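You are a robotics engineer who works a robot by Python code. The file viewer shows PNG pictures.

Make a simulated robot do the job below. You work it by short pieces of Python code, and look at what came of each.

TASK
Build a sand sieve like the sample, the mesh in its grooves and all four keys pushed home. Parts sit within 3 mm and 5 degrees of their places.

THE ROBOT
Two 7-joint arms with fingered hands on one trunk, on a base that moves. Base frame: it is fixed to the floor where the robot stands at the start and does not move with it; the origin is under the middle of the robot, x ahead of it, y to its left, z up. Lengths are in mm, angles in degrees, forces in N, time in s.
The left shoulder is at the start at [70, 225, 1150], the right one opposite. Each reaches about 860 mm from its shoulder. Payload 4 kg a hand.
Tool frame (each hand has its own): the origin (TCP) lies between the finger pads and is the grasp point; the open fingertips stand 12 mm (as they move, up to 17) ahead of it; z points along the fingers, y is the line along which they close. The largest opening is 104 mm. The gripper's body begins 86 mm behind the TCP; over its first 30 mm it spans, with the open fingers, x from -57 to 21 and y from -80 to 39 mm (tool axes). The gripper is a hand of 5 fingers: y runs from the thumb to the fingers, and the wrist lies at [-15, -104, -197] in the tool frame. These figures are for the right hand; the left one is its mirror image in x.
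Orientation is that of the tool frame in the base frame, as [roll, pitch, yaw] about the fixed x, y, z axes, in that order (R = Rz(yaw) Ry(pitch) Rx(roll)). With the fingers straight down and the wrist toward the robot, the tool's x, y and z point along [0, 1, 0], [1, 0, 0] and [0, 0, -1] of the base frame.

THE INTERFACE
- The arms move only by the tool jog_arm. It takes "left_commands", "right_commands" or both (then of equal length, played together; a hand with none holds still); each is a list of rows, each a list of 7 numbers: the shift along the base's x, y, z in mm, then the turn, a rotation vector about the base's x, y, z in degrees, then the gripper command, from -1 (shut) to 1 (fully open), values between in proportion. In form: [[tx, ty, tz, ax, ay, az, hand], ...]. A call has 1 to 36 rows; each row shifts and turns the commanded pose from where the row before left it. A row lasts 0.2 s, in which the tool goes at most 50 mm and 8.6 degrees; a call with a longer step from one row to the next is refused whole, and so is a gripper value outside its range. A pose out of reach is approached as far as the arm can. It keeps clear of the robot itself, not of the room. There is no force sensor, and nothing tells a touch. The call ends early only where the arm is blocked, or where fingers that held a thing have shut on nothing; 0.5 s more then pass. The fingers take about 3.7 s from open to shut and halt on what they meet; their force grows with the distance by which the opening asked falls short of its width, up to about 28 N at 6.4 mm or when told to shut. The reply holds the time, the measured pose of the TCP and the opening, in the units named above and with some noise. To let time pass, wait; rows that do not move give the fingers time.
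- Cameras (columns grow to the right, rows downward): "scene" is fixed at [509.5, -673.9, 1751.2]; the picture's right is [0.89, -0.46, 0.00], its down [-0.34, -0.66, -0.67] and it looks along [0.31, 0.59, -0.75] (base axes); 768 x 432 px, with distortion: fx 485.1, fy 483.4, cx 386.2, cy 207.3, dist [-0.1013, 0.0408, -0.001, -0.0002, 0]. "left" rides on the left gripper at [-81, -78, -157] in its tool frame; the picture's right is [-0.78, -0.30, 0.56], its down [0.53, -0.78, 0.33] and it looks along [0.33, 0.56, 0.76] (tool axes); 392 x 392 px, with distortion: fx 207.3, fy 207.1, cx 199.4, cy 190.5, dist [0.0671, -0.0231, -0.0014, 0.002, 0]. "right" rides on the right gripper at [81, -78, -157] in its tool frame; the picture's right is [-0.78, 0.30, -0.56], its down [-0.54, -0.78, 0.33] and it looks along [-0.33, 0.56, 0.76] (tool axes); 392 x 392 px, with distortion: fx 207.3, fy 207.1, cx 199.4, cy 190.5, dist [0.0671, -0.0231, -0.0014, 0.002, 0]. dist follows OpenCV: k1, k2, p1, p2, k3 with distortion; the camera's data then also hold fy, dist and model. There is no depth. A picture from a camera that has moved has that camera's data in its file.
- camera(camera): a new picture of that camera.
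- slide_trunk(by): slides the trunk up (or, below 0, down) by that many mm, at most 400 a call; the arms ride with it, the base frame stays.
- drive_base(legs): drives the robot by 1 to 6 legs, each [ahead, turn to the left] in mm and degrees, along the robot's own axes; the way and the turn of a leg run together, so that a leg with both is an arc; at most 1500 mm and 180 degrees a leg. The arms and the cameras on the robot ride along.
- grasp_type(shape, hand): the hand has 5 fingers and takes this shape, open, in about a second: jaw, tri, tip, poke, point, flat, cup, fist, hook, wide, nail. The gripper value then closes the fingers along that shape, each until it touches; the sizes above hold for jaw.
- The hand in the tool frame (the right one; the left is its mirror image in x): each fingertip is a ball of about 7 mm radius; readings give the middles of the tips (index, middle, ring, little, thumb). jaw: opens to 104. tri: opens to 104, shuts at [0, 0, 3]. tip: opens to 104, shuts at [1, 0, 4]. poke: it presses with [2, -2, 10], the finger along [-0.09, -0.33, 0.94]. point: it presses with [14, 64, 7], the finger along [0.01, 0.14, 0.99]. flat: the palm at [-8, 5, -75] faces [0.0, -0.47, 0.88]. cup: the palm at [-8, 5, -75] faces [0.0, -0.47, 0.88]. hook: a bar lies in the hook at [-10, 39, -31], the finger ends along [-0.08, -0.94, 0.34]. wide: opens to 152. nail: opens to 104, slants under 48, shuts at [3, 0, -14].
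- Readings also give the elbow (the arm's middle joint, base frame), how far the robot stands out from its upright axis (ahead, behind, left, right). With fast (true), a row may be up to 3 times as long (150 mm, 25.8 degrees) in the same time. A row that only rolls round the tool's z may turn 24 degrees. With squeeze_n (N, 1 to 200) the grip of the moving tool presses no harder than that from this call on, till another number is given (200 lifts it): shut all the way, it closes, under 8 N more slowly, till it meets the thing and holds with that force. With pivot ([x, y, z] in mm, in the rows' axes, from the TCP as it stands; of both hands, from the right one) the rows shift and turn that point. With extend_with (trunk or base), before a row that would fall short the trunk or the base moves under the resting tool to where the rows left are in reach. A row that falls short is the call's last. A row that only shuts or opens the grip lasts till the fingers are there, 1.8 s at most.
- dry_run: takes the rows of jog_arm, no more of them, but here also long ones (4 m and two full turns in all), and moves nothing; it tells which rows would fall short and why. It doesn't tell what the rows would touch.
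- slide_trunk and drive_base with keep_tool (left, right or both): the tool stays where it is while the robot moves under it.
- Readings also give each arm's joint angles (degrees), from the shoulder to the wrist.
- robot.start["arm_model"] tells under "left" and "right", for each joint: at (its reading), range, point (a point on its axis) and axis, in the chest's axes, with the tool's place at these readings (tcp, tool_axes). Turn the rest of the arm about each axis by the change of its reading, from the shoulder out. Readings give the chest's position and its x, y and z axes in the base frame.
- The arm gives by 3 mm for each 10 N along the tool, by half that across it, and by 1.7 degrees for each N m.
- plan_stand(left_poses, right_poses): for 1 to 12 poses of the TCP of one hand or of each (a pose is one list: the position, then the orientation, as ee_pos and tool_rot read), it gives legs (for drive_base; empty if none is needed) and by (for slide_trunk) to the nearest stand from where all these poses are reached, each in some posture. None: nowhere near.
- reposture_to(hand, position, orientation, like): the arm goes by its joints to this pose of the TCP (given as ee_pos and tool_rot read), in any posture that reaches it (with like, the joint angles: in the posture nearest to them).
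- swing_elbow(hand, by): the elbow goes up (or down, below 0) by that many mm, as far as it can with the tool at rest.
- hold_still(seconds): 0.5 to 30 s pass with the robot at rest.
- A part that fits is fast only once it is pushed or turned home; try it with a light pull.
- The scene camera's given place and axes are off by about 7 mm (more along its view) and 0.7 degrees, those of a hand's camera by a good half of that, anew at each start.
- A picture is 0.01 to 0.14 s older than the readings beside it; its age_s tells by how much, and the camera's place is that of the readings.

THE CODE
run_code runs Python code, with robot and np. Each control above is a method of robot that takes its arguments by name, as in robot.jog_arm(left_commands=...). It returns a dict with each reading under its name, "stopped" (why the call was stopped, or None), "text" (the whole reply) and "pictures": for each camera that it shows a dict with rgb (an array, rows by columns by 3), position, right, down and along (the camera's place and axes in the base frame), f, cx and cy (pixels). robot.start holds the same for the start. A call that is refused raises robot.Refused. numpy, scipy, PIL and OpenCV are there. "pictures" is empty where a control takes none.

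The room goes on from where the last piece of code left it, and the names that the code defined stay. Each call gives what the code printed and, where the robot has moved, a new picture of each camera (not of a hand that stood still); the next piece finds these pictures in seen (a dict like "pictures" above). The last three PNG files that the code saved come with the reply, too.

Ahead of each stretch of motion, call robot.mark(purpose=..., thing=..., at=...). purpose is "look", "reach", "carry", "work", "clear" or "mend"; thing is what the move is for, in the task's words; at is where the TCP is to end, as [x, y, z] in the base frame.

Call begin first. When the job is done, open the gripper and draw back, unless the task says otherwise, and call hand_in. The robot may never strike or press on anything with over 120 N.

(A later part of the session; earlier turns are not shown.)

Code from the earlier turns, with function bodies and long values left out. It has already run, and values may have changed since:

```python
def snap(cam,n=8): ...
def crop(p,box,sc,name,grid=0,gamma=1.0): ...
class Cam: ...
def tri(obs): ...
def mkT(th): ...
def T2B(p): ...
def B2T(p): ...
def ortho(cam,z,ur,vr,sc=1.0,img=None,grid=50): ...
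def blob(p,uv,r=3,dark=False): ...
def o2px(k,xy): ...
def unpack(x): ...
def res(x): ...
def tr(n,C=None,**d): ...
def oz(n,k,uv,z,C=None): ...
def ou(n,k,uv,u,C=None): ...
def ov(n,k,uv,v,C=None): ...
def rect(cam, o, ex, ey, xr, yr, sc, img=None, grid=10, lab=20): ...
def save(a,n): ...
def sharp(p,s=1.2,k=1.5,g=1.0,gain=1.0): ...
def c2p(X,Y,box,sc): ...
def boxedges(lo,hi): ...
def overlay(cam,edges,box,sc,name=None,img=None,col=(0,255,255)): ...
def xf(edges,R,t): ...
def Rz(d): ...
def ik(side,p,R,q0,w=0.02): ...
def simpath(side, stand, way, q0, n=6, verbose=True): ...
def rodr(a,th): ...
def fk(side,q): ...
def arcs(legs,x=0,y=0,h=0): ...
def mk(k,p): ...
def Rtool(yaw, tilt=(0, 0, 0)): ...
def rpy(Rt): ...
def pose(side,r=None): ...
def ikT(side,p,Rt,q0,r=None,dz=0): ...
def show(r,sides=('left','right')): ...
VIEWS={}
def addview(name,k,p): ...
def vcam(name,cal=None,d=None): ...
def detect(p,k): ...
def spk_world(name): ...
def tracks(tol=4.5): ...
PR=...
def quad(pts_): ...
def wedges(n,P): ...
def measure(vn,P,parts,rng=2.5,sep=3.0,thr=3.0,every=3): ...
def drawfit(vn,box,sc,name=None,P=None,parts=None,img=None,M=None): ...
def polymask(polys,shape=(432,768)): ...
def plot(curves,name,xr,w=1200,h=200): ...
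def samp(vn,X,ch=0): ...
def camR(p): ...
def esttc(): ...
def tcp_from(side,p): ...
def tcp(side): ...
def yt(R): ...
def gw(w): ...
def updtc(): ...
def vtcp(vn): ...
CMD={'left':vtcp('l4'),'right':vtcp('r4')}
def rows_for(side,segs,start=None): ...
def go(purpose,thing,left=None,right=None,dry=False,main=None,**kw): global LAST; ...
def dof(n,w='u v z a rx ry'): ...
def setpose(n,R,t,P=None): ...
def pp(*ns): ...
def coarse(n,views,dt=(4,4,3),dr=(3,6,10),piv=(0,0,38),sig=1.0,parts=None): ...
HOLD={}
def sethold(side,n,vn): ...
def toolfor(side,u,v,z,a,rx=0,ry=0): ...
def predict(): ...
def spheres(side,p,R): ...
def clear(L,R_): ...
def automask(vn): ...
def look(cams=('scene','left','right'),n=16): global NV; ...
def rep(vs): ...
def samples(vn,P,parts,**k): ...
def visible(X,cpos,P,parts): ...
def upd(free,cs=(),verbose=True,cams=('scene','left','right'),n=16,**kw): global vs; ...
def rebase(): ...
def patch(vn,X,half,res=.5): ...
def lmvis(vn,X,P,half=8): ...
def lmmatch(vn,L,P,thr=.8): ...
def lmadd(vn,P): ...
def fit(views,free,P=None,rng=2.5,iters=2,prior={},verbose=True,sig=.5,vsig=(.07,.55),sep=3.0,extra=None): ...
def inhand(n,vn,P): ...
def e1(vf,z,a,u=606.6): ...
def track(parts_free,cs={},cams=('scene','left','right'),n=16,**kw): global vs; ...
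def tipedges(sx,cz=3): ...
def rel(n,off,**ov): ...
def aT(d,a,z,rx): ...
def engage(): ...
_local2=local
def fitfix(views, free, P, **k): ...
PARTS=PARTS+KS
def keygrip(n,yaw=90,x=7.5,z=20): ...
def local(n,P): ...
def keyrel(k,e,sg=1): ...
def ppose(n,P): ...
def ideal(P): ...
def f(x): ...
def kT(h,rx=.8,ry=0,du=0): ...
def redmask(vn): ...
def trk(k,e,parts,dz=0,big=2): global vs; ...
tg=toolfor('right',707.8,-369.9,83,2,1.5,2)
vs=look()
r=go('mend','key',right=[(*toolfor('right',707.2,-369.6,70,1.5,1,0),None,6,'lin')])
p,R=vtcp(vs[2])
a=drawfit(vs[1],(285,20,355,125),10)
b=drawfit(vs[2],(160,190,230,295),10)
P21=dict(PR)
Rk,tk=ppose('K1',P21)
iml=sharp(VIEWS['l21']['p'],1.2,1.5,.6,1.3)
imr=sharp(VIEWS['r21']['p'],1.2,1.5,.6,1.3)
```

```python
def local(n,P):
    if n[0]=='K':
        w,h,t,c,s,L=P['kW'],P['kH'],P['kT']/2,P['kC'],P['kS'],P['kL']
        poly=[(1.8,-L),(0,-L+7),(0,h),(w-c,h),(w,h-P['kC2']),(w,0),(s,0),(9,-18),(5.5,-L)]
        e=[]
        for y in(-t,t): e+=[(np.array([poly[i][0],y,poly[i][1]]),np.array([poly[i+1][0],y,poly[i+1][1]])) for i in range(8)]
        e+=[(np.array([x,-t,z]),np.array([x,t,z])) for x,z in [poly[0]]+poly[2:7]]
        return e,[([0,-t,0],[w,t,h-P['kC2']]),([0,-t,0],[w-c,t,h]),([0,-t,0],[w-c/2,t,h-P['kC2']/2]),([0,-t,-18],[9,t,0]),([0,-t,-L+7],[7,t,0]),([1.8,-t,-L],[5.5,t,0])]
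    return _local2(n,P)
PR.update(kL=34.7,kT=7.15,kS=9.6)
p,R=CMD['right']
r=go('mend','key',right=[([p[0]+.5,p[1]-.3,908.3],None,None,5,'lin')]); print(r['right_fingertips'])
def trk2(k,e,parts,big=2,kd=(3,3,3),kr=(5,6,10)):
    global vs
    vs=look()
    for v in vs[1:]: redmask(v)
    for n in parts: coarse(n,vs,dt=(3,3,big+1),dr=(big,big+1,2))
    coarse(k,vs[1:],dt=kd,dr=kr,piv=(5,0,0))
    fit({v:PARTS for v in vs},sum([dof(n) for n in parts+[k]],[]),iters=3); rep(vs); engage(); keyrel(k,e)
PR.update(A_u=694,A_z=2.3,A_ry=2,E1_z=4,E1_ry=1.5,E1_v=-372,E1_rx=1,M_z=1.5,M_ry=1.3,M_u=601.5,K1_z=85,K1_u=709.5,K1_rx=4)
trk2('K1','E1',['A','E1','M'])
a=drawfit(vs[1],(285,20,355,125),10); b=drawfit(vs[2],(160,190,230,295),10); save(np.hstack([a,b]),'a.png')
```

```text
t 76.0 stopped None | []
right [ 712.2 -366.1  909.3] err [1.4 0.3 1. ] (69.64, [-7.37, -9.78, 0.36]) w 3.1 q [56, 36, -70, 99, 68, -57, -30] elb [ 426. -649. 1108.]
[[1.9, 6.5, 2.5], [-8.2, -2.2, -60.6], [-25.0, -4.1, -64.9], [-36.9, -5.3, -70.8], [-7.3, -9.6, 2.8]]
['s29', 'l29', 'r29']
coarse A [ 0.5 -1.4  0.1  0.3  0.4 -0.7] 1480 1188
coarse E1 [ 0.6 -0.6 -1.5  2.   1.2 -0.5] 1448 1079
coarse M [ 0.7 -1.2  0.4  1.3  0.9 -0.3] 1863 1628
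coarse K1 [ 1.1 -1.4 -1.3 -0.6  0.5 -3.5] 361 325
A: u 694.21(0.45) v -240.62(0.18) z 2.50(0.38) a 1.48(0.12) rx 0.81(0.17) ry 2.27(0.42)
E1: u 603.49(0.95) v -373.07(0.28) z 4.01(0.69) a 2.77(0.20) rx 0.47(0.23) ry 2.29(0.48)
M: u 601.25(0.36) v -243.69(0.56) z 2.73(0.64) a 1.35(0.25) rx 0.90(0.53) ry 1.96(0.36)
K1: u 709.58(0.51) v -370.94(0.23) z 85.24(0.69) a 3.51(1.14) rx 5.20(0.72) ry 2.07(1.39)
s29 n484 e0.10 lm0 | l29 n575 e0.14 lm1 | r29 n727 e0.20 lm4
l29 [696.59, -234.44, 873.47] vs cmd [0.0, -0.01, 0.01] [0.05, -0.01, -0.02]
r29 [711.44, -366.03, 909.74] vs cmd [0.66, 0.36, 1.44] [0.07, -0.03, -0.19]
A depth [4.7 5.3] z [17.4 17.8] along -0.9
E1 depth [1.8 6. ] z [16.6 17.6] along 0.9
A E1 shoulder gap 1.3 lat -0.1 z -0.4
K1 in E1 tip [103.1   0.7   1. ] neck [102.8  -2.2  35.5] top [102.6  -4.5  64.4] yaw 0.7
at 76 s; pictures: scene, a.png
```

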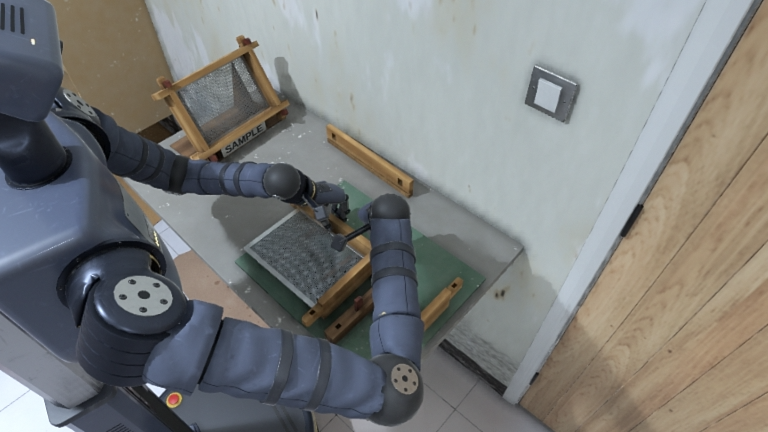

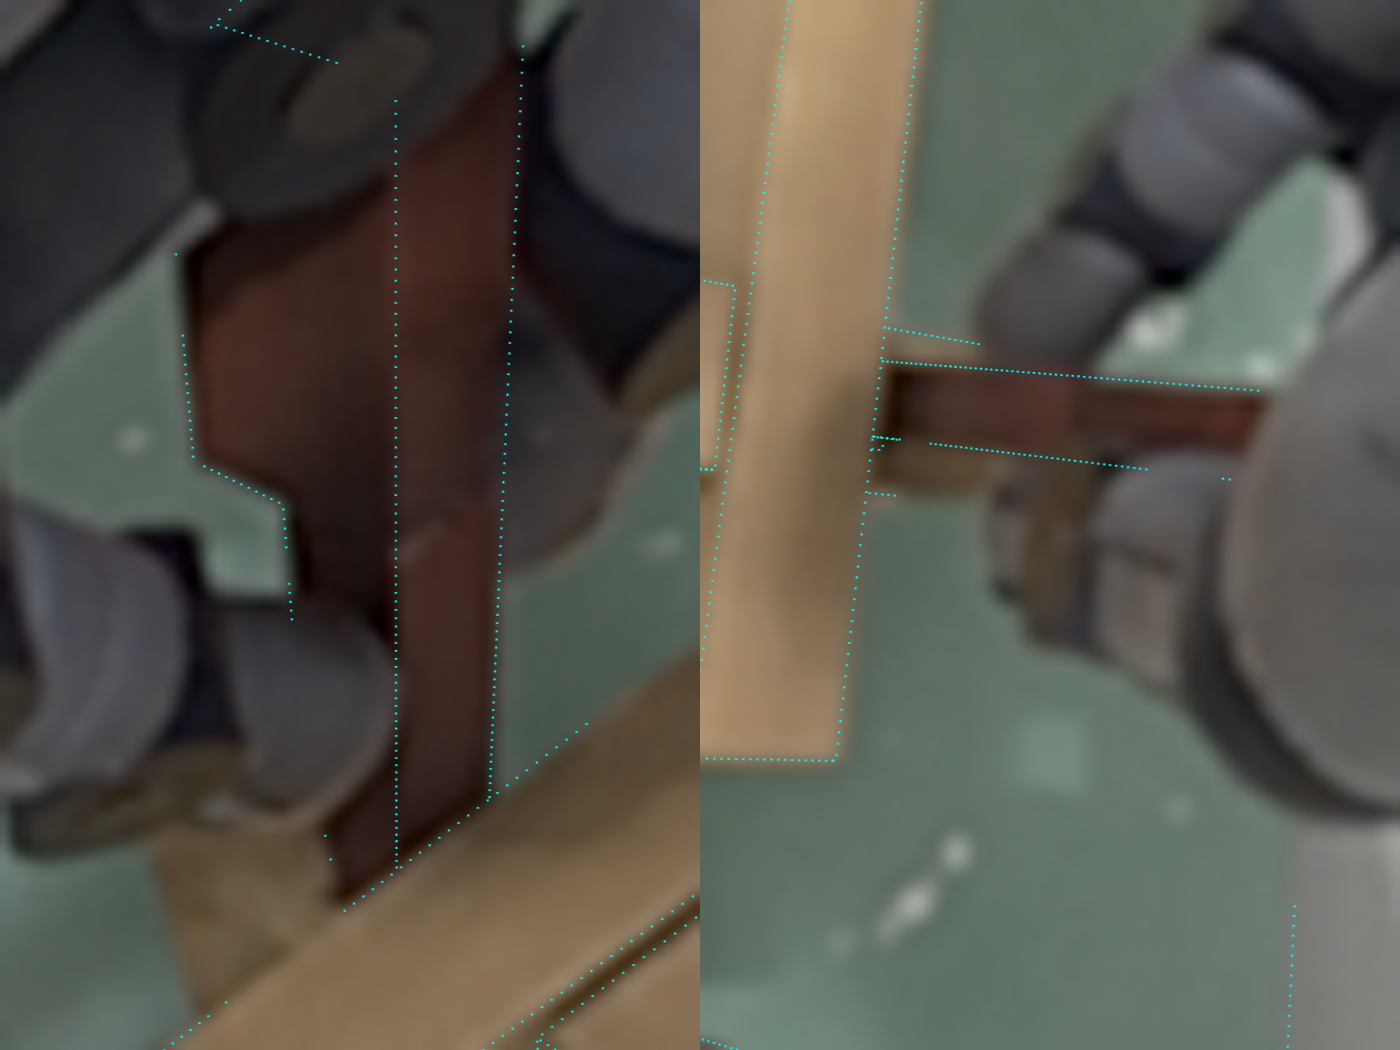

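```python
p,R=CMD['right']
r=go('mend','key',right=[(p+[0,-2.5,.6],None,None,6,'lin')]); print(r['right_fingertips'])
PR['K1_v']-=2
trk2('K1','E1',['A','E1','M'])
a=drawfit(vs[1],(285,20,355,125),10); b=drawfit(vs[2],(160,190,230,295),10); save(np.hstack([a,b]),'a.png')
```

```text
t 77.3 stopped None | []
right [ 712.2 -367.6  909.7] err [1.4 1.3 0.8] (69.73, [-7.1, -9.84, 0.33]) w 3.1 q [56, 37, -70, 99, 69, -57, -31] elb [ 425. -651. 1109.]
[[0.5, 5.9, 3.3], [-8.2, -2.2, -60.6], [-25.0, -4.1, -64.9], [-36.9, -5.3, -70.8], [-7.3, -9.6, 2.8]]
['s30', 'l30', 'r30']
coarse A [ 0.1  0.4  0.8 -0.4 -0.8 -0.4] 1503 1456
coarse E1 [-0.5  0.3 -0.4  0.6 -0.2 -0.6] 1370 1319
coarse M [ 0.1 -0.2 -0.5  0.  -0.5 -0.1] 1753 1733
coarse K1 [-0.2  0.2 -0.6  0.9  0.7 -3.9] 426 407
A: u 694.49(0.47) v -240.76(0.18) z 2.39(0.37) a 1.37(0.12) rx 0.72(0.17) ry 2.05(0.46)
E1: u 603.13(0.80) v -372.30(0.26) z 3.89(0.64) a 2.17(0.16) rx 1.02(0.20) ry 2.05(0.45)
M: u 601.46(0.36) v -243.42(0.55) z 2.47(0.64) a 1.10(0.24) rx 0.57(0.52) ry 1.60(0.36)
K1: u 709.10(0.51) v -372.22(0.24) z 85.29(0.73) a 0.43(1.08) rx 6.38(0.84) ry 2.03(1.38)
s30 n483 e0.10 lm0 | l30 n585 e0.19 lm1 | r30 n726 e0.20 lm6
l30 [696.66, -234.51, 873.34] vs cmd [0.07, -0.09, -0.12] [0.06, -0.0, -0.03]
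r30 [711.08, -367.87, 909.84] vs cmd [0.31, 1.03, 0.94] [0.2, -0.01, -0.13]
A depth [4.3 5.4] z [18.3 17.7] along -0.8
E1 depth [2.6 5.7] z [17.1 18.4] along 0.8
A E1 shoulder gap 1.7 lat 0.3 z -0.2
K1 in E1 tip [103.1   0.9   0.7] neck [103.   -2.3  35.3] top [102.9  -5.   64.2] yaw -1.7
at 77 s; pictures: scene, a.png
```

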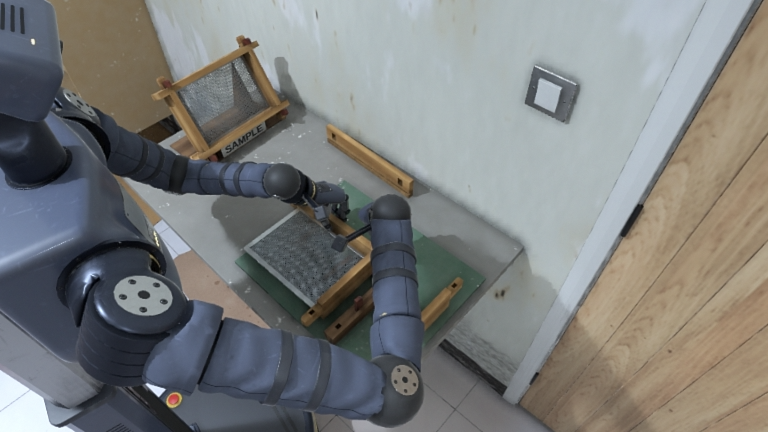

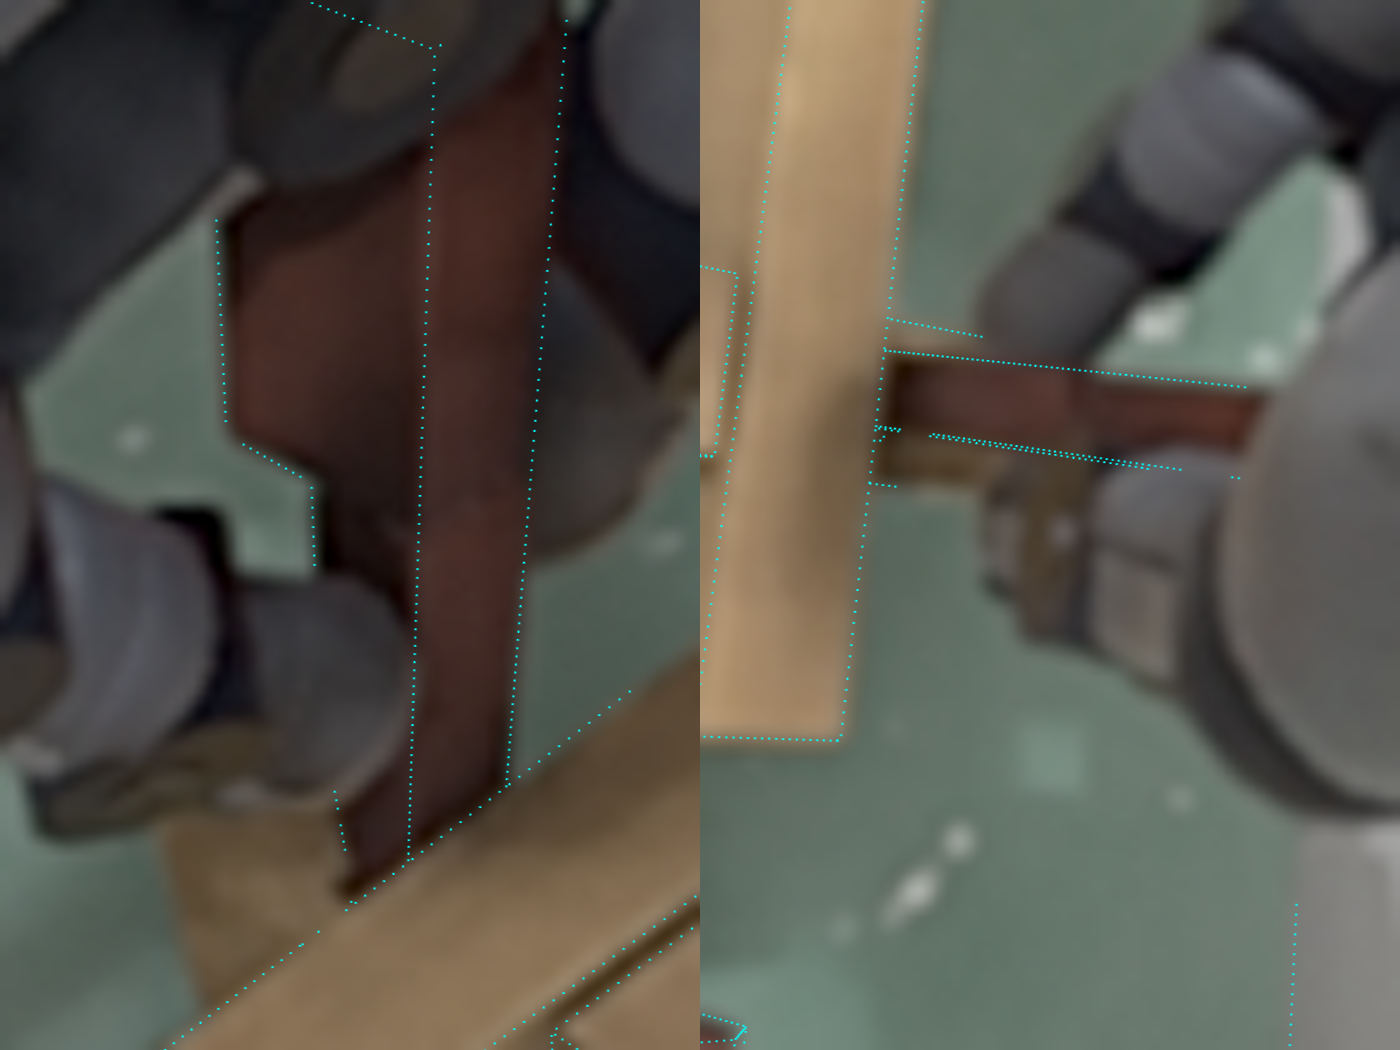

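```python
p,R=CMD['right']
r=go('mend','key',right=[(p+[0,0,3.2],None,None,7,'lin')]); print(r['right_fingertips'])
PR['K1_v']-=1; PR['K1_z']+=2; PR.update(E1_ry=1,M_z=1,M_ry=.5,E1_z=3.3)
trk2('K1','E1',['A','E1','M'])
a=drawfit(vs[1],(285,20,355,125),10); b=drawfit(vs[2],(160,190,230,295),10); save(np.hstack([a,b]),'a.png')
```

```text
t 78.9 stopped None | []
right [ 711.9 -368.   912.1] err [1.1 0.9 0. ] (69.69, [-7.28, -9.78, 0.35]) w 2.9 q [56, 37, -70, 99, 69, -57, -30] elb [ 425. -652. 1113.]
[[0.5, 5.9, 3.3], [-8.2, -2.2, -60.6], [-25.0, -4.1, -64.9], [-36.9, -5.3, -70.8], [-6.3, -9.7, 2.6]]
['s31', 'l31', 'r31']
coarse A [ 0.1  0.1  0.1 -1.  -0.8 -0.5] 1525 1465
coarse E1 [-0.7  0.8 -0.5 -0.3 -0.6 -0.4] 1358 1280
coarse M [ 0.3  0.7 -1.3 -0.9 -0.8 -0.3] 1711 1532
coarse K1 [-0.4  0.   0.  -0.7  0.5 -0.8] 482 472
A: u 694.96(0.49) v -241.45(0.17) z 2.07(0.36) a 1.14(0.11) rx 0.03(0.16) ry 1.42(0.47)
E1: u 602.95(0.54) v -371.93(0.27) z 2.67(0.70) a 1.83(0.19) rx 0.59(0.22) ry 0.38(0.46)
M: u 602.20(0.35) v -243.48(0.55) z -0.39(0.67) a 0.89(0.24) rx -0.08(0.55) ry -0.06(0.36)
K1: u 708.54(0.50) v -372.90(0.25) z 87.21(0.55) a 0.11(0.99) rx 5.48(0.75) ry 1.65(0.98)
s31 n477 e0.10 lm0 | l31 n602 e0.15 lm1 | r31 n750 e0.20 lm7
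l31 [696.87, -234.37, 873.04] vs cmd [0.28, 0.05, -0.42] [0.04, 0.0, 0.02]
r31 [710.74, -368.58, 912.33] vs cmd [-0.04, 0.31, 0.23] [0.06, 0.05, -0.14]
A depth [4.3 5.3] z [18.4 17.8] along -0.5
E1 depth [3.1 5.9] z [17.  18.2] along 1.2
A E1 shoulder gap 2.5 lat -0.0 z -0.2
K1 in E1 tip [104.3  -0.5   0.8] neck [105.   -3.4  35.4] top [105.5  -5.9  64.3] yaw -1.7
at 79 s; pictures: scene, a.png
```

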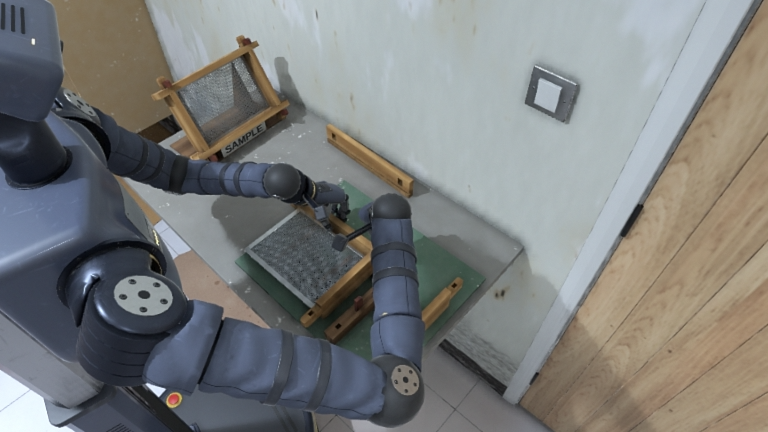

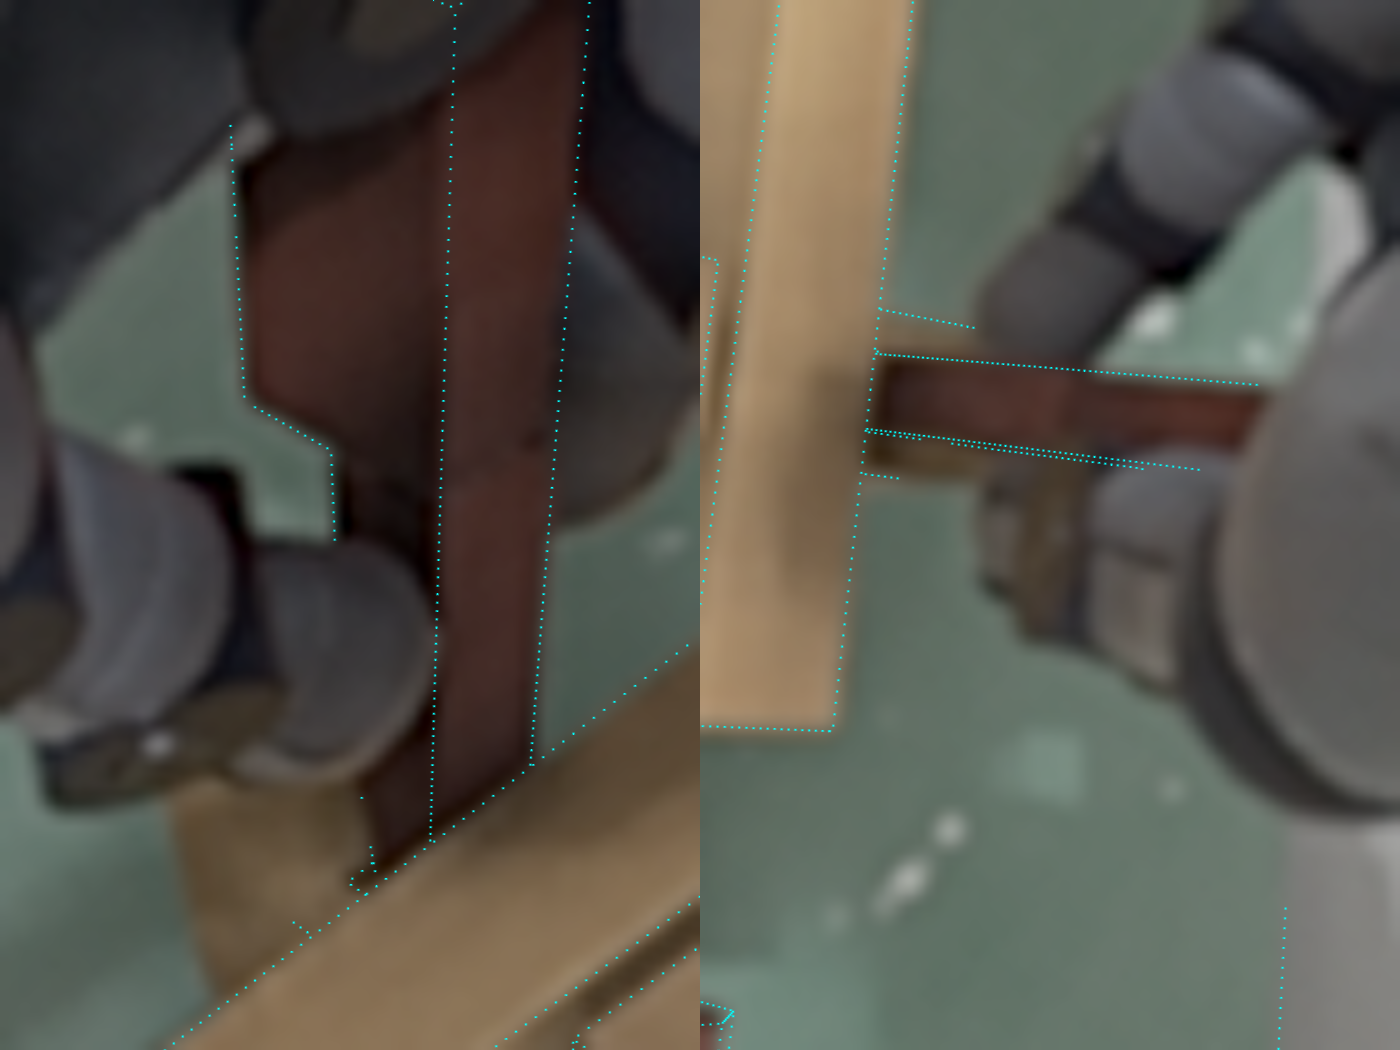

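```python
p,R=CMD['right']
r=go('mend','key',right=[(p+[-.6,.6,-4],None,None,5,'lin')]); print(r['right_fingertips'])
PR['K1_z']-=3
trk2('K1','E1',['A','E1','M'])
a=drawfit(vs[1],(285,20,355,125),8); b=drawfit(vs[2],(160,190,230,295),8); save(np.hstack([a,b]),'a.png')
```

```text
t 80.3 stopped None | []
right [ 710.6 -367.4  907.3] err [ 0.4  0.9 -0.8] (69.68, [-7.24, -9.76, 0.35]) w 2.5 q [55, 37, -70, 99, 68, -57, -30] elb [ 424. -652. 1110.]
[[0.5, 5.9, 3.3], [-8.2, -2.2, -60.6], [-25.0, -4.1, -64.9], [-36.9, -5.3, -70.8], [-6.9, -10.1, 3.7]]
['s32', 'l32', 'r32']
coarse A [-0.4  0.6  1.  -0.5 -0.3 -0.5] 1521 1475
coarse E1 [-0.4  0.3  0.1 -0.3  0.1 -0.2] 1378 1359
coarse M [-0.1 -0.2  0.1  0.1  0.1  0.1] 1708 1704
coarse K1 [-0.3  0.4 -2.5 -0.5 -0.6 -0.5] 407 392
A: u 694.91(0.47) v -241.46(0.17) z 2.17(0.36) a 0.97(0.11) rx 0.01(0.16) ry 1.30(0.46)
E1: u 602.96(0.51) v -371.77(0.26) z 2.44(0.67) a 1.56(0.18) rx 0.22(0.21) ry 0.08(0.46)
M: u 602.11(0.38) v -243.47(0.54) z -0.32(0.68) a 0.87(0.25) rx -0.01(0.54) ry 0.04(0.37)
K1: u 707.79(0.46) v -372.21(0.23) z 82.78(0.69) a 0.69(0.96) rx 5.37(0.81) ry 1.95(1.27)
s32 n487 e0.10 lm0 | l32 n575 e0.11 lm1 | r32 n765 e0.20 lm6
l32 [696.83, -234.46, 873.1] vs cmd [0.24, -0.04, -0.36] [0.05, 0.0, 0.02]
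r32 [709.5, -367.85, 907.98] vs cmd [-0.68, 0.44, -0.12] [0.08, 0.05, -0.17]
A depth [4.6 5. ] z [18.  17.8] along -0.6
E1 depth [3.8 5.8] z [17.7 17.8] along 1.1
A E1 shoulder gap 2.1 lat -0.0 z -0.1
K1 in E1 tip [103.6   0.2  -3.9] neck [104.7  -3.   30.6] top [105.6  -5.6  59.5] yaw -0.9
at 80 s; pictures: scene, right, a.png
```

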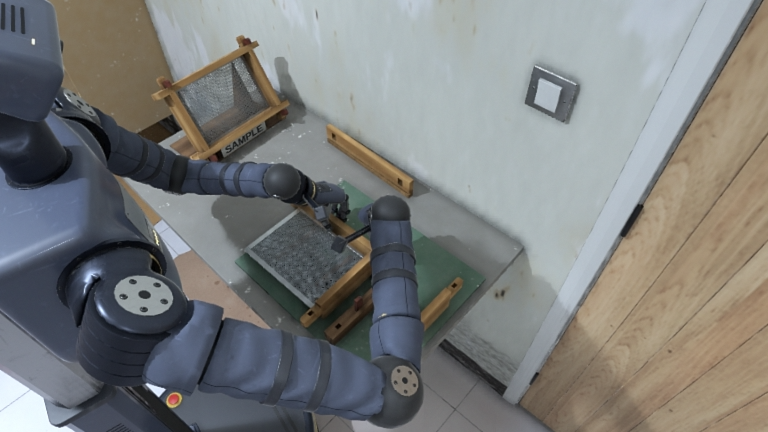

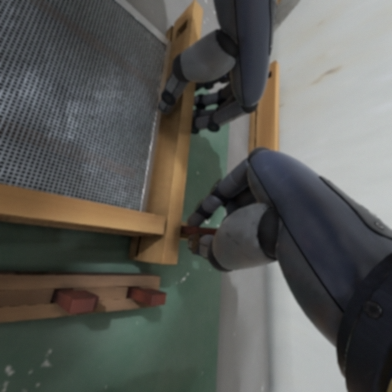

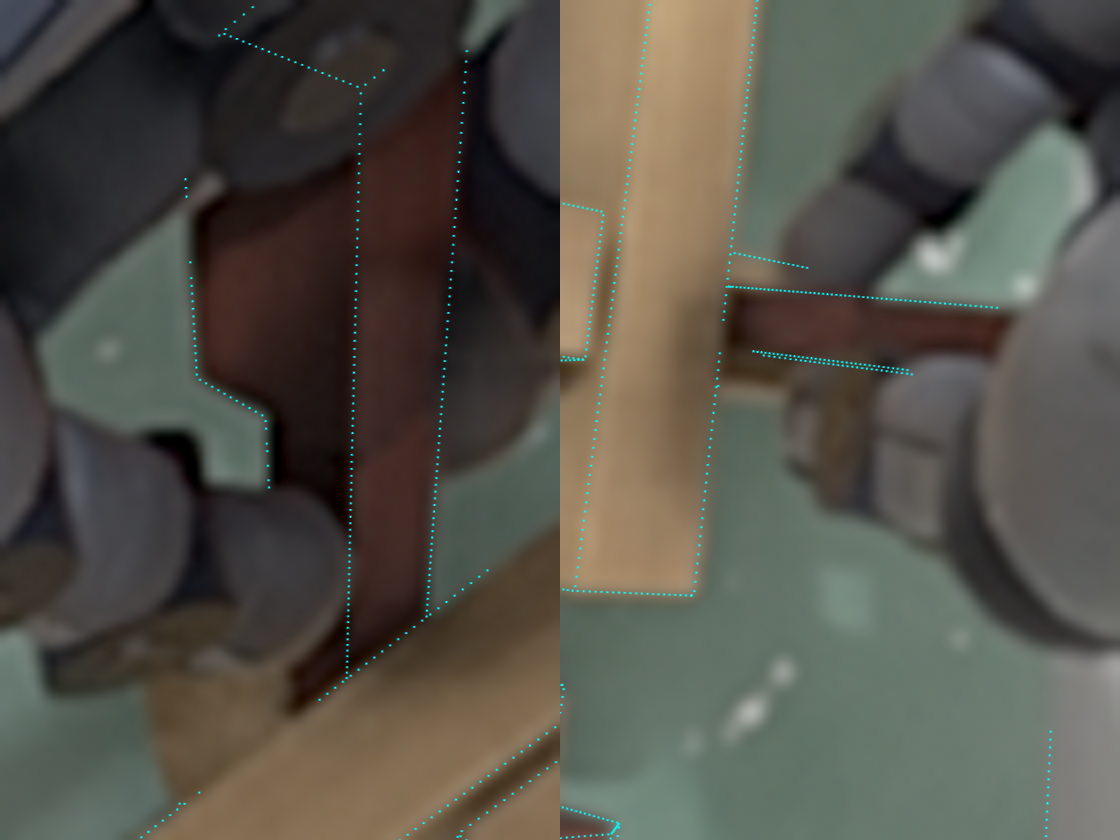

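```python
rebase()
h=rel('E1',[104,0,49.85+24],rx=.6,ry=1.5,a=1.0); tg=toolfor('right',**h); print(clear(CMD['left'],tg))
r=go('mend','key',right=[(*tg,None,6,'lin')]); print(r['right_fingertips'])
if not r['bad']:
    predict(); r=go('mend','key',right=[(None,None,17,1)]); del HOLD['right']; PR['K1_z']-=6
trk2('K1','E1',['A','E1','M'],kd=(3,3,18))
a=drawfit(vs[1],(285,20,355,125),8); b=drawfit(vs[2],(160,190,230,295),8); save(np.hstack([a,b]),'a.png')
```

```text
(np.float64(28.1), (np.int64(19), np.int64(19)))
t 81.8 stopped None | []
right [ 709.6 -364.5  900.7] err [ 0.9  0.6 -0.3] (69.48, [-12.11, -10.11, 0.94]) w 2.4 q [56, 35, -72, 100, 63, -60, -27] elb [ 431. -645. 1109.]
[[0.5, 5.9, 3.3], [-8.2, -2.2, -60.6], [-25.0, -4.1, -64.9], [-36.9, -5.3, -70.8], [-6.9, -10.1, 3.7]]
t 83.3 stopped None | []
right [ 709.6 -364.7  900.9] err [ 0.9  0.3 -0.1] (69.5, [-12.07, -10.14, 0.94]) w 18.7 q [56, 35, -72, 100, 63, -60, -27] elb [ 431. -645. 1109.]
['s33', 'l33', 'r33']
coarse A [ 0.1 -0.  -0.2  0.  -0.1 -0.1] 1359 1351
coarse E1 [-0.3  0.3 -0.2  1.1  0.4 -0. ] 1109 1097
coarse M [ 0.2 -0.8 -0.5  0.6  0.2  0.1] 1842 1808
coarse K1 [ 0.1 -1.9  5.6  2.8  1.7 -0.7] 426 249
A: u 694.39(0.45) v -241.57(0.18) z 2.01(0.43) a 0.92(0.14) rx -0.06(0.21) ry 1.87(0.42)
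E1: u 602.99(0.53) v -370.87(0.81) z 1.93(0.67) a 1.54(0.16) rx 1.10(0.77) ry 0.30(0.42)
M: u 602.32(0.32) v -243.53(0.21) z -0.67(0.50) a 0.87(0.14) rx 0.28(0.20) ry 0.02(0.34)
K1: u 707.34(0.52) v -370.83(0.23) z 75.22(0.71) a 0.46(2.24) rx 3.99(1.17) ry 2.62(1.66)
s33 n458 e0.10 lm0 | l33 n533 e0.19 lm1 | r33 n690 e0.20 lm6
l33 [696.81, -234.39, 873.05] vs cmd [-0.02, 0.07, -0.05] [0.0, -0.01, 0.0]
r33 [708.9, -364.96, 901.37] vs cmd [0.18, 0.13, 0.36] [-0.01, 0.03, -0.36]
A depth [5.3 5.5] z [17.1 18.4] along -0.7
E1 depth [4.6 6.6] z [16.9 17.6] along 1.2
A E1 shoulder gap 1.7 lat -0.3 z -0.9
K1 in E1 tip [102.6   0.4 -10.7] neck [104.   -1.3  24. ] top [105.1  -2.8  52.9] yaw -1.1
at 83 s; pictures: scene, right, a.png
```

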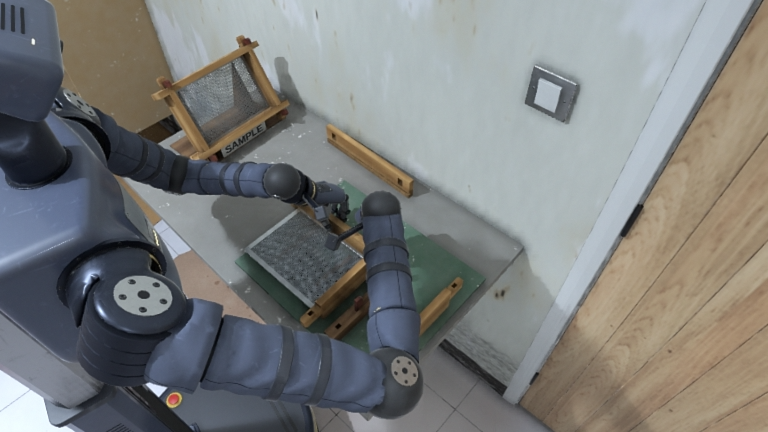

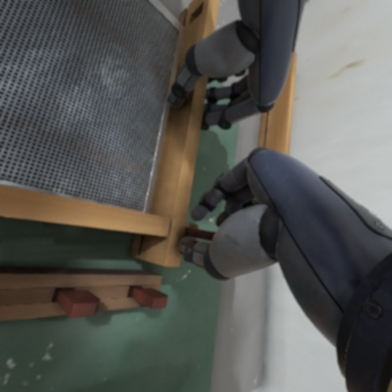

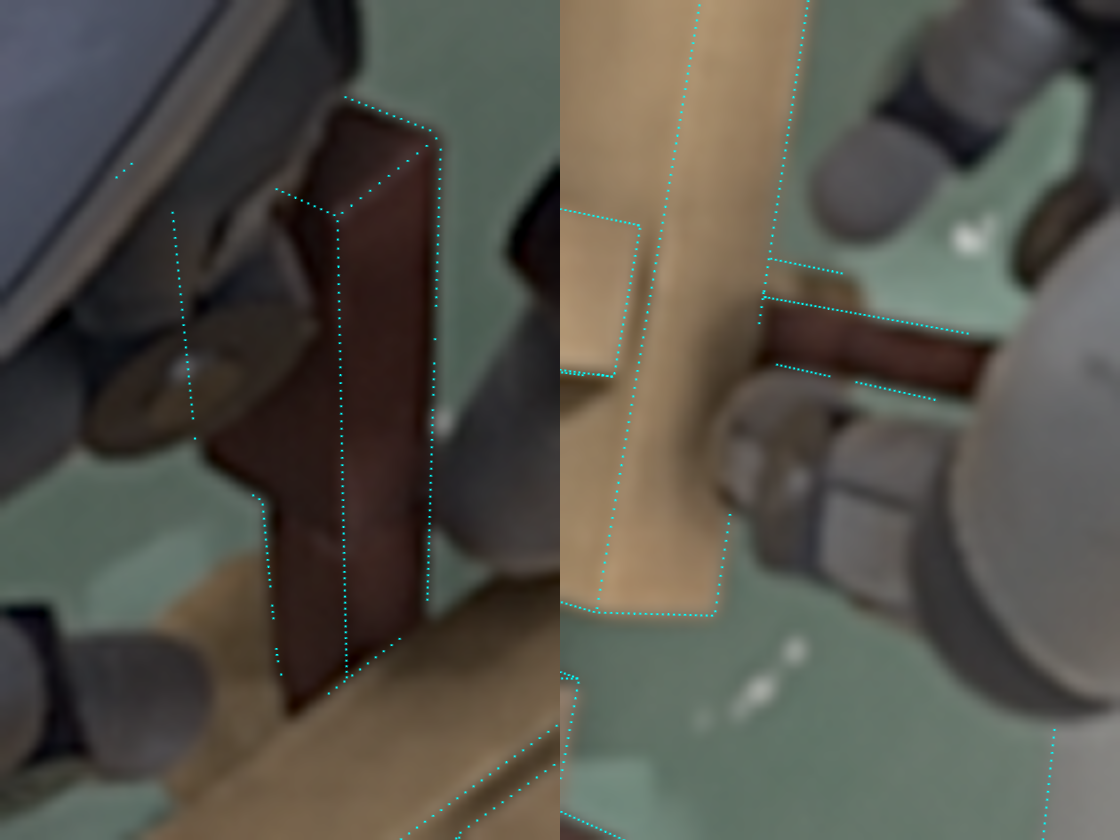

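```python
rebase()
p,R=keygrip('K1',91,9,19)
r=go('mend','key',right=[(p,R,21,8)])
trk2('K1','E1',['A','E1','M'],kd=(3,3,4)); rebase(); print(keygrip('K1',91,9,19)[0]-CMD['right'][0])
a=drawfit(vs[1],(285,20,355,125),8); b=drawfit(vs[2],(160,190,230,295),8); save(np.hstack([a,b]),'a.png')
```

```text
t 85.4 stopped None | []
right [ 718.  -371.6  925.1] err [0.3 0.1 0.1] (91.32, [0.07, -0.07, -0.0]) w 23.0 q [60, 29, -67, 78, 96, -74, -64] elb [ 463. -621. 1122.]
['s34', 'l34', 'r34']
coarse A [ 2.2  3.  -2.1  1.1 -3.   0.5] 1590 1538
coarse E1 [ 2.3  0.7  1.7  1.   0.2 -0.2] 1225 1133
coarse M [-0.  -0.2  0.   0.2  0.  -0. ] 2091 2086
coarse K1 [ 0.2 -0.2  0.5 -0.5  0.5 -0.5] 655 639
A: u 694.52(0.38) v -241.64(0.20) z 1.94(0.38) a 1.00(0.07) rx -0.16(0.15) ry 1.52(0.43)
E1: u 605.52(1.38) v -370.83(0.61) z 2.98(0.71) a 1.59(0.22) rx 1.26(0.49) ry 0.19(0.55)
M: u 602.11(0.17) v -243.55(0.28) z -0.56(0.27) a 0.87(0.12) rx 0.25(0.20) ry -0.01(0.25)
K1: u 707.37(0.31) v -370.89(0.24) z 75.76(0.30) a 0.09(0.87) rx 4.21(0.41) ry 3.71(0.77)
s34 n437 e0.10 lm0 | l34 n628 e0.19 lm3 | r34 n747 e0.18 lm2
l34 [696.75, -234.5, 872.97] vs cmd [-0.06, -0.11, -0.08] [0.0, 0.03, -0.05]
r34 [717.51, -372.3, 925.28] vs cmd [-0.19, -0.64, 0.2] [-0.02, -0.02, 0.4]
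A depth [4.9 5.4] z [17.1 18.8] along -0.6
E1 depth [4.5 6.6] z [16.1 16.6] along -1.5
A E1 shoulder gap -0.7 lat -0.3 z 0.2
K1 in E1 tip [ 99.5   0.6 -11.3] neck [101.6  -1.3  23.3] top [103.3  -2.8  52.2] yaw -1.5
[0.6 0.5 0.1]
at 85 s; pictures: scene, right, a.png
```

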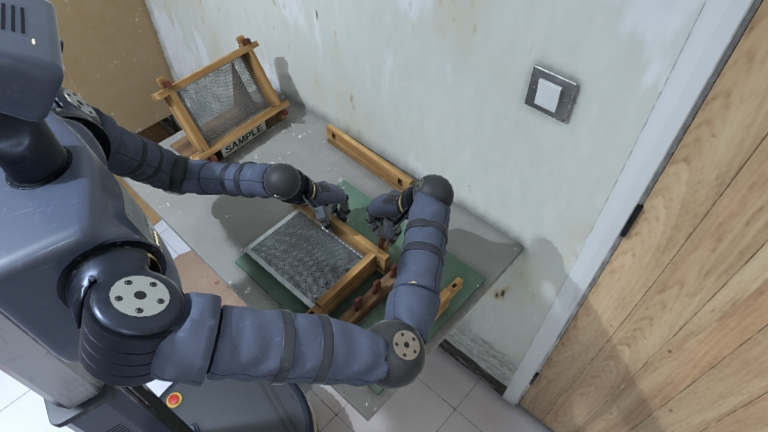

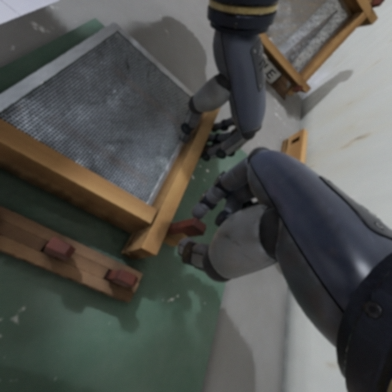

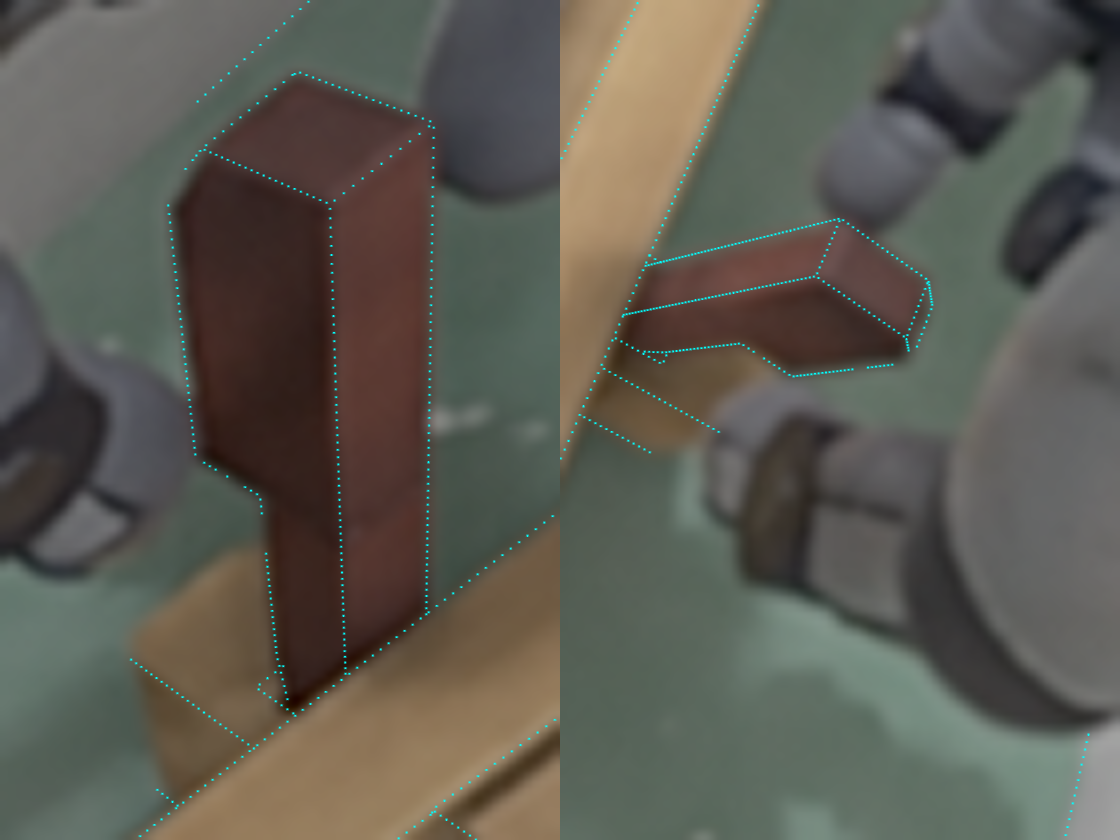

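```python
PR.update(E1_u=603,E1_z=2.3)
r=go('work','key',right=[(CMD['right'][0]+[.4,.5,0],None,0,2),(None,None,0,1)],squeeze_n=10); print(r['right_fingertips'])
p,R=CMD['right']; Rp,tp=ppose('K1',PR); HOLD['right']=('K1',R.T@Rp,R.T@(tp-p))
r=go('work','key',right=[(*toolfor('right',706.8,-369.5,62,1.0,1.0,1.5),None,6,'lin')]); print(r['right_fingertips'])
predict(); PR['E1_u']=604; trk2('K1','E1',['A','E1','M'],kd=(3,3,5))
a=drawfit(vs[1],(285,20,392,150),6); b=drawfit(vs[2],(130,170,230,300),6); save(np.hstack([a,b]),'a.png')
```

```text
t 87.4 stopped None | []
right [ 719.4 -372.   924.8] err [ 1.5 -0.2 -0.5] (91.22, [0.03, -0.06, -0.0]) w 8.0 q [60, 29, -67, 78, 96, -74, -64] elb [ 463. -621. 1122.]
[[1.1, 9.5, 1.9], [-8.5, -3.2, -54.5], [-25.1, -6.7, -62.4], [-36.3, -8.2, -67.5], [0.3, -9.4, 2.2]]
t 89.0 stopped None | []
right [ 718.6 -368.2  912.4] err [2.1 0.8 0.4] (92.3, [-3.02, -2.4, 0.06]) w 7.4 q [61, 29, -70, 80, 94, -71, -63] elb [ 464. -621. 1124.]
[[1.1, 9.5, 1.9], [-8.4, -1.3, -58.7], [-25.7, -5.1, -65.2], [-37.3, -5.0, -70.0], [0.5, -8.3, 1.4]]
['s35', 'l35', 'r35']
coarse A [ 2.5  3.  -3.   1.7 -3.   1.1] 1518 1385
coarse E1 [-0.5  0.   1.   0.6  0.3  0.4] 1239 1219
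coarse M [ 0.1 -1.2 -0.5  0.6  0.1  0.6] 2214 2117
coarse K1 [ 1.6 -0.3  0.5 -0.8  1.1  1.5] 470 379
A: u 694.77(0.39) v -240.84(0.25) z 2.27(0.47) a 1.40(0.07) rx 0.01(0.18) ry 0.49(0.46)
E1: u 604.02(0.76) v -371.22(0.56) z 3.10(0.75) a 2.03(0.20) rx 1.17(0.44) ry 0.69(0.51)
M: u 601.47(0.16) v -244.19(0.32) z -0.42(0.27) a 1.51(0.11) rx 0.30(0.20) ry 0.10(0.23)
K1: u 707.71(0.54) v -369.43(0.35) z 63.10(0.45) a 2.27(0.78) rx 0.43(0.80) ry 3.01(1.53)
s35 n429 e0.10 lm0 | l35 n599 e0.19 lm1 | r35 n729 e0.16 lm2
l35 [696.38, -234.35, 872.96] vs cmd [-0.37, 0.15, -0.01] [-0.0, -0.03, 0.03]
r35 [717.49, -369.37, 912.72] vs cmd [1.0, -0.33, 0.8] [0.08, -0.06, 0.0]
A depth [4.8 4.3] z [17.  18.2] along -1.0
E1 depth [5.1 6.6] z [15.4 17.1] along 0.7
A E1 shoulder gap 1.0 lat -0.0 z -0.3
K1 in E1 tip [101.6  -1.  -23.3] neck [103.   -0.6  11.3] top [104.2  -0.3  40.3] yaw 0.2
at 89 s; pictures: scene, right, a.png
```

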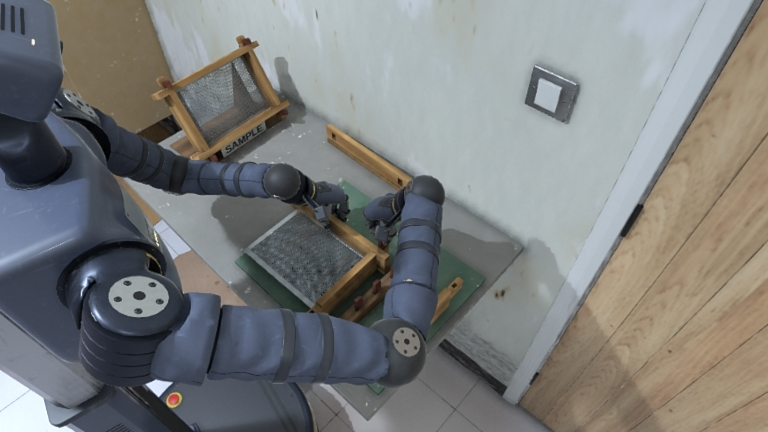

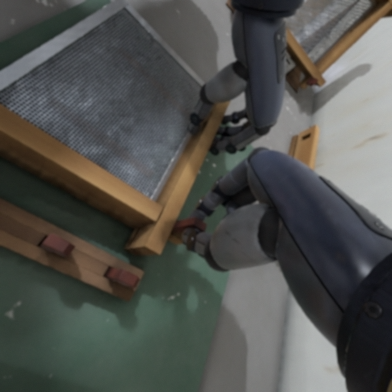

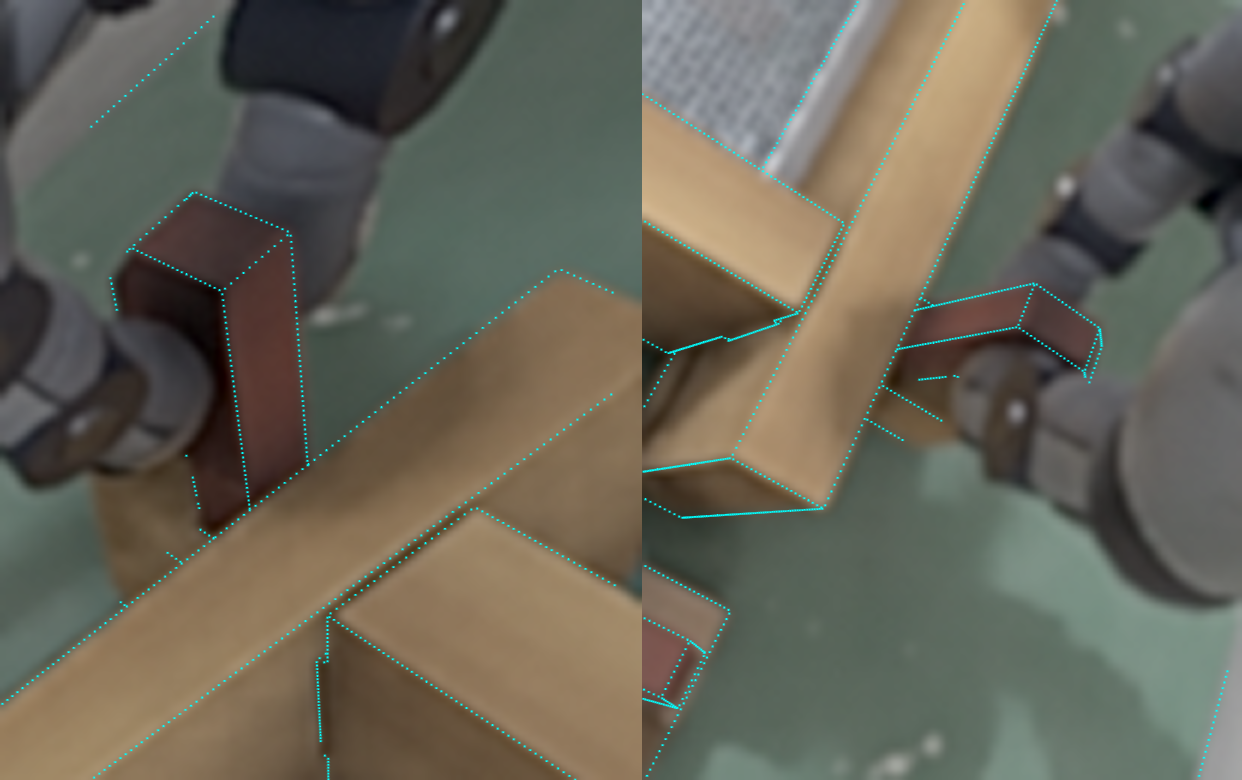

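```python
p,R=CMD['right']
r=go('work','key',right=[([p[0]+.3,p[1],902],None,None,3,'lin'),([p[0]+.3,p[1],893.8],None,None,5,'lin'),(None,None,None,2)]); print(r['right_fingertips'])
PR.update(K1_z=49.5,E1_ry=3,E1_z=5,M_ry=3,M_z=3,A_ry=3,A_u=693.5,A_z=1.5); trk2('K1','E1',['A','E1','M'],kd=(3,3,4))
a=drawfit(vs[1],(285,20,392,150),6)
r=go('work','key',right=[([p[0],p[1],905.5],None,None,5,'lin')]); print(r['right_fingertips'])
PR.update(K1_z=56,E1_ry=.5,E1_z=3,M_ry=0,M_z=0.5,A_ry=.5,A_u=695,A_z=3); trk2('K1','E1',['A','E1','M'],kd=(3,3,4))
b=drawfit(vs[1],(285,20,392,150),6); save(np.hstack([a,b]),'a.png')
```

```text
t 91.0 stopped None | []
right [ 719.  -368.4  897.2] err [2.3 0.6 3.4] (92.16, [-2.89, -2.44, 0.06]) w 7.8 q [60, 29, -70, 79, 93, -70, -65] elb [ 461. -619. 1118.]
!! deviation
[[1.1, 9.5, 1.9], [-8.4, -1.3, -58.7], [-25.7, -5.1, -65.2], [-37.3, -5.0, -70.0], [0.5, -8.3, 1.4]]
['s36', 'l36', 'r36']
coarse A [ 2.1  2.  -3.   2.  -3.   1. ] 1419 1265
coarse E1 [-1.  -0.4 -0.7  0.3  0.3  0.6] 1283 1210
coarse M [-0.8 -1.  -0.9  1.4  0.2  0.3] 2007 1805
coarse K1 [ 1.1  0.1 -2.9 -0.1  0.   1.3] 376 321
A: u 694.52(0.43) v -239.71(0.30) z 1.14(0.50) a 1.84(0.09) rx 0.93(0.19) ry 2.35(0.48)
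E1: u 603.25(0.76) v -371.96(0.55) z 5.57(0.95) a 2.74(0.29) rx 1.10(0.37) ry 3.99(0.68)
M: u 600.60(0.20) v -244.01(0.38) z 3.33(0.29) a 1.89(0.14) rx 1.14(0.20) ry 3.04(0.26)
K1: u 709.13(0.72) v -369.13(0.55) z 48.54(0.54) a 2.81(0.88) rx -0.51(1.24) ry 2.31(1.61)
s36 n449 e0.10 lm0 | l36 n549 e0.18 lm1 | r36 n721 e0.12 lm0
l36 [696.85, -233.77, 872.41] vs cmd [0.1, 0.73, -0.56] [-0.0, -0.04, 0.06]
r36 [718.39, -368.62, 896.81] vs cmd [1.61, 0.41, 3.01] [0.35, -0.15, -0.06]
A depth [4.4 4.2] z [17.3 18.3] along -1.3
E1 depth [4.  6.5] z [14.2 17. ] along 1.5
A E1 shoulder gap 1.7 lat 0.0 z 0.3
K1 in E1 tip [103.7  -2.2 -34.3] neck [102.7  -1.2   0.3] top [101.9  -0.3  29.3] yaw 0.1
t 92.6 stopped None | []
right [ 718.1 -369.3  904.3] err [ 1.6 -0.2 -1.2] (92.24, [-3.13, -2.19, 0.06]) w 7.5 q [60, 29, -70, 80, 93, -71, -64] elb [ 461. -620. 1120.]
[[1.1, 9.5, 1.9], [-8.4, -1.3, -58.7], [-25.3, -3.3, -65.8], [-37.3, -5.0, -70.0], [1.3, -9.5, 2.1]]
['s37', 'l37', 'r37']
coarse A [ 2.3  1.6 -3.   1.1 -3.   0.3] 1504 1379
coarse E1 [ 0.7  2.  -3.  -0.  -1.7 -1.5] 1261 1191
coarse M [ 1.   0.2 -2.2 -0.6  0.3 -0.3] 2304 1801
coarse K1 [-1.8 -0.2 -2.5  1.  -0.1 -0.9] 347 260
A: u 695.31(0.43) v -240.62(0.29) z 1.33(0.57) a 1.38(0.08) rx 0.11(0.20) ry 0.82(0.53)
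E1: u 603.84(0.85) v -371.04(0.66) z 2.65(1.01) a 1.70(0.30) rx 0.62(0.46) ry 0.50(0.77)
M: u 601.37(0.17) v -243.99(0.33) z -0.69(0.27) a 1.56(0.11) rx 0.16(0.19) ry 0.14(0.24)
K1: u 707.13(0.87) v -368.69(0.54) z 53.96(0.63) a 0.37(0.83) rx 1.41(1.22) ry 1.89(2.37)
s37 n440 e0.10 lm0 | l37 n550 e0.17 lm1 | r37 n749 e0.19 lm1
l37 [696.82, -234.15, 872.55] vs cmd [0.07, 0.34, -0.42] [-0.0, -0.04, 0.01]
r37 [716.77, -369.28, 905.29] vs cmd [0.29, -0.24, -0.21] [0.05, 0.07, -0.08]
A depth [4.2 3.4] z [18.1 18.3] along -0.8
E1 depth [5.8 6.2] z [16.3 17.3] along 0.9
A E1 shoulder gap 2.0 lat 0.0 z 0.7
K1 in E1 tip [102.1   0.4 -32.4] neck [102.9  -0.2   2.3] top [103.6  -0.6  31.3] yaw -1.3
at 93 s; pictures: scene, right, a.png
```

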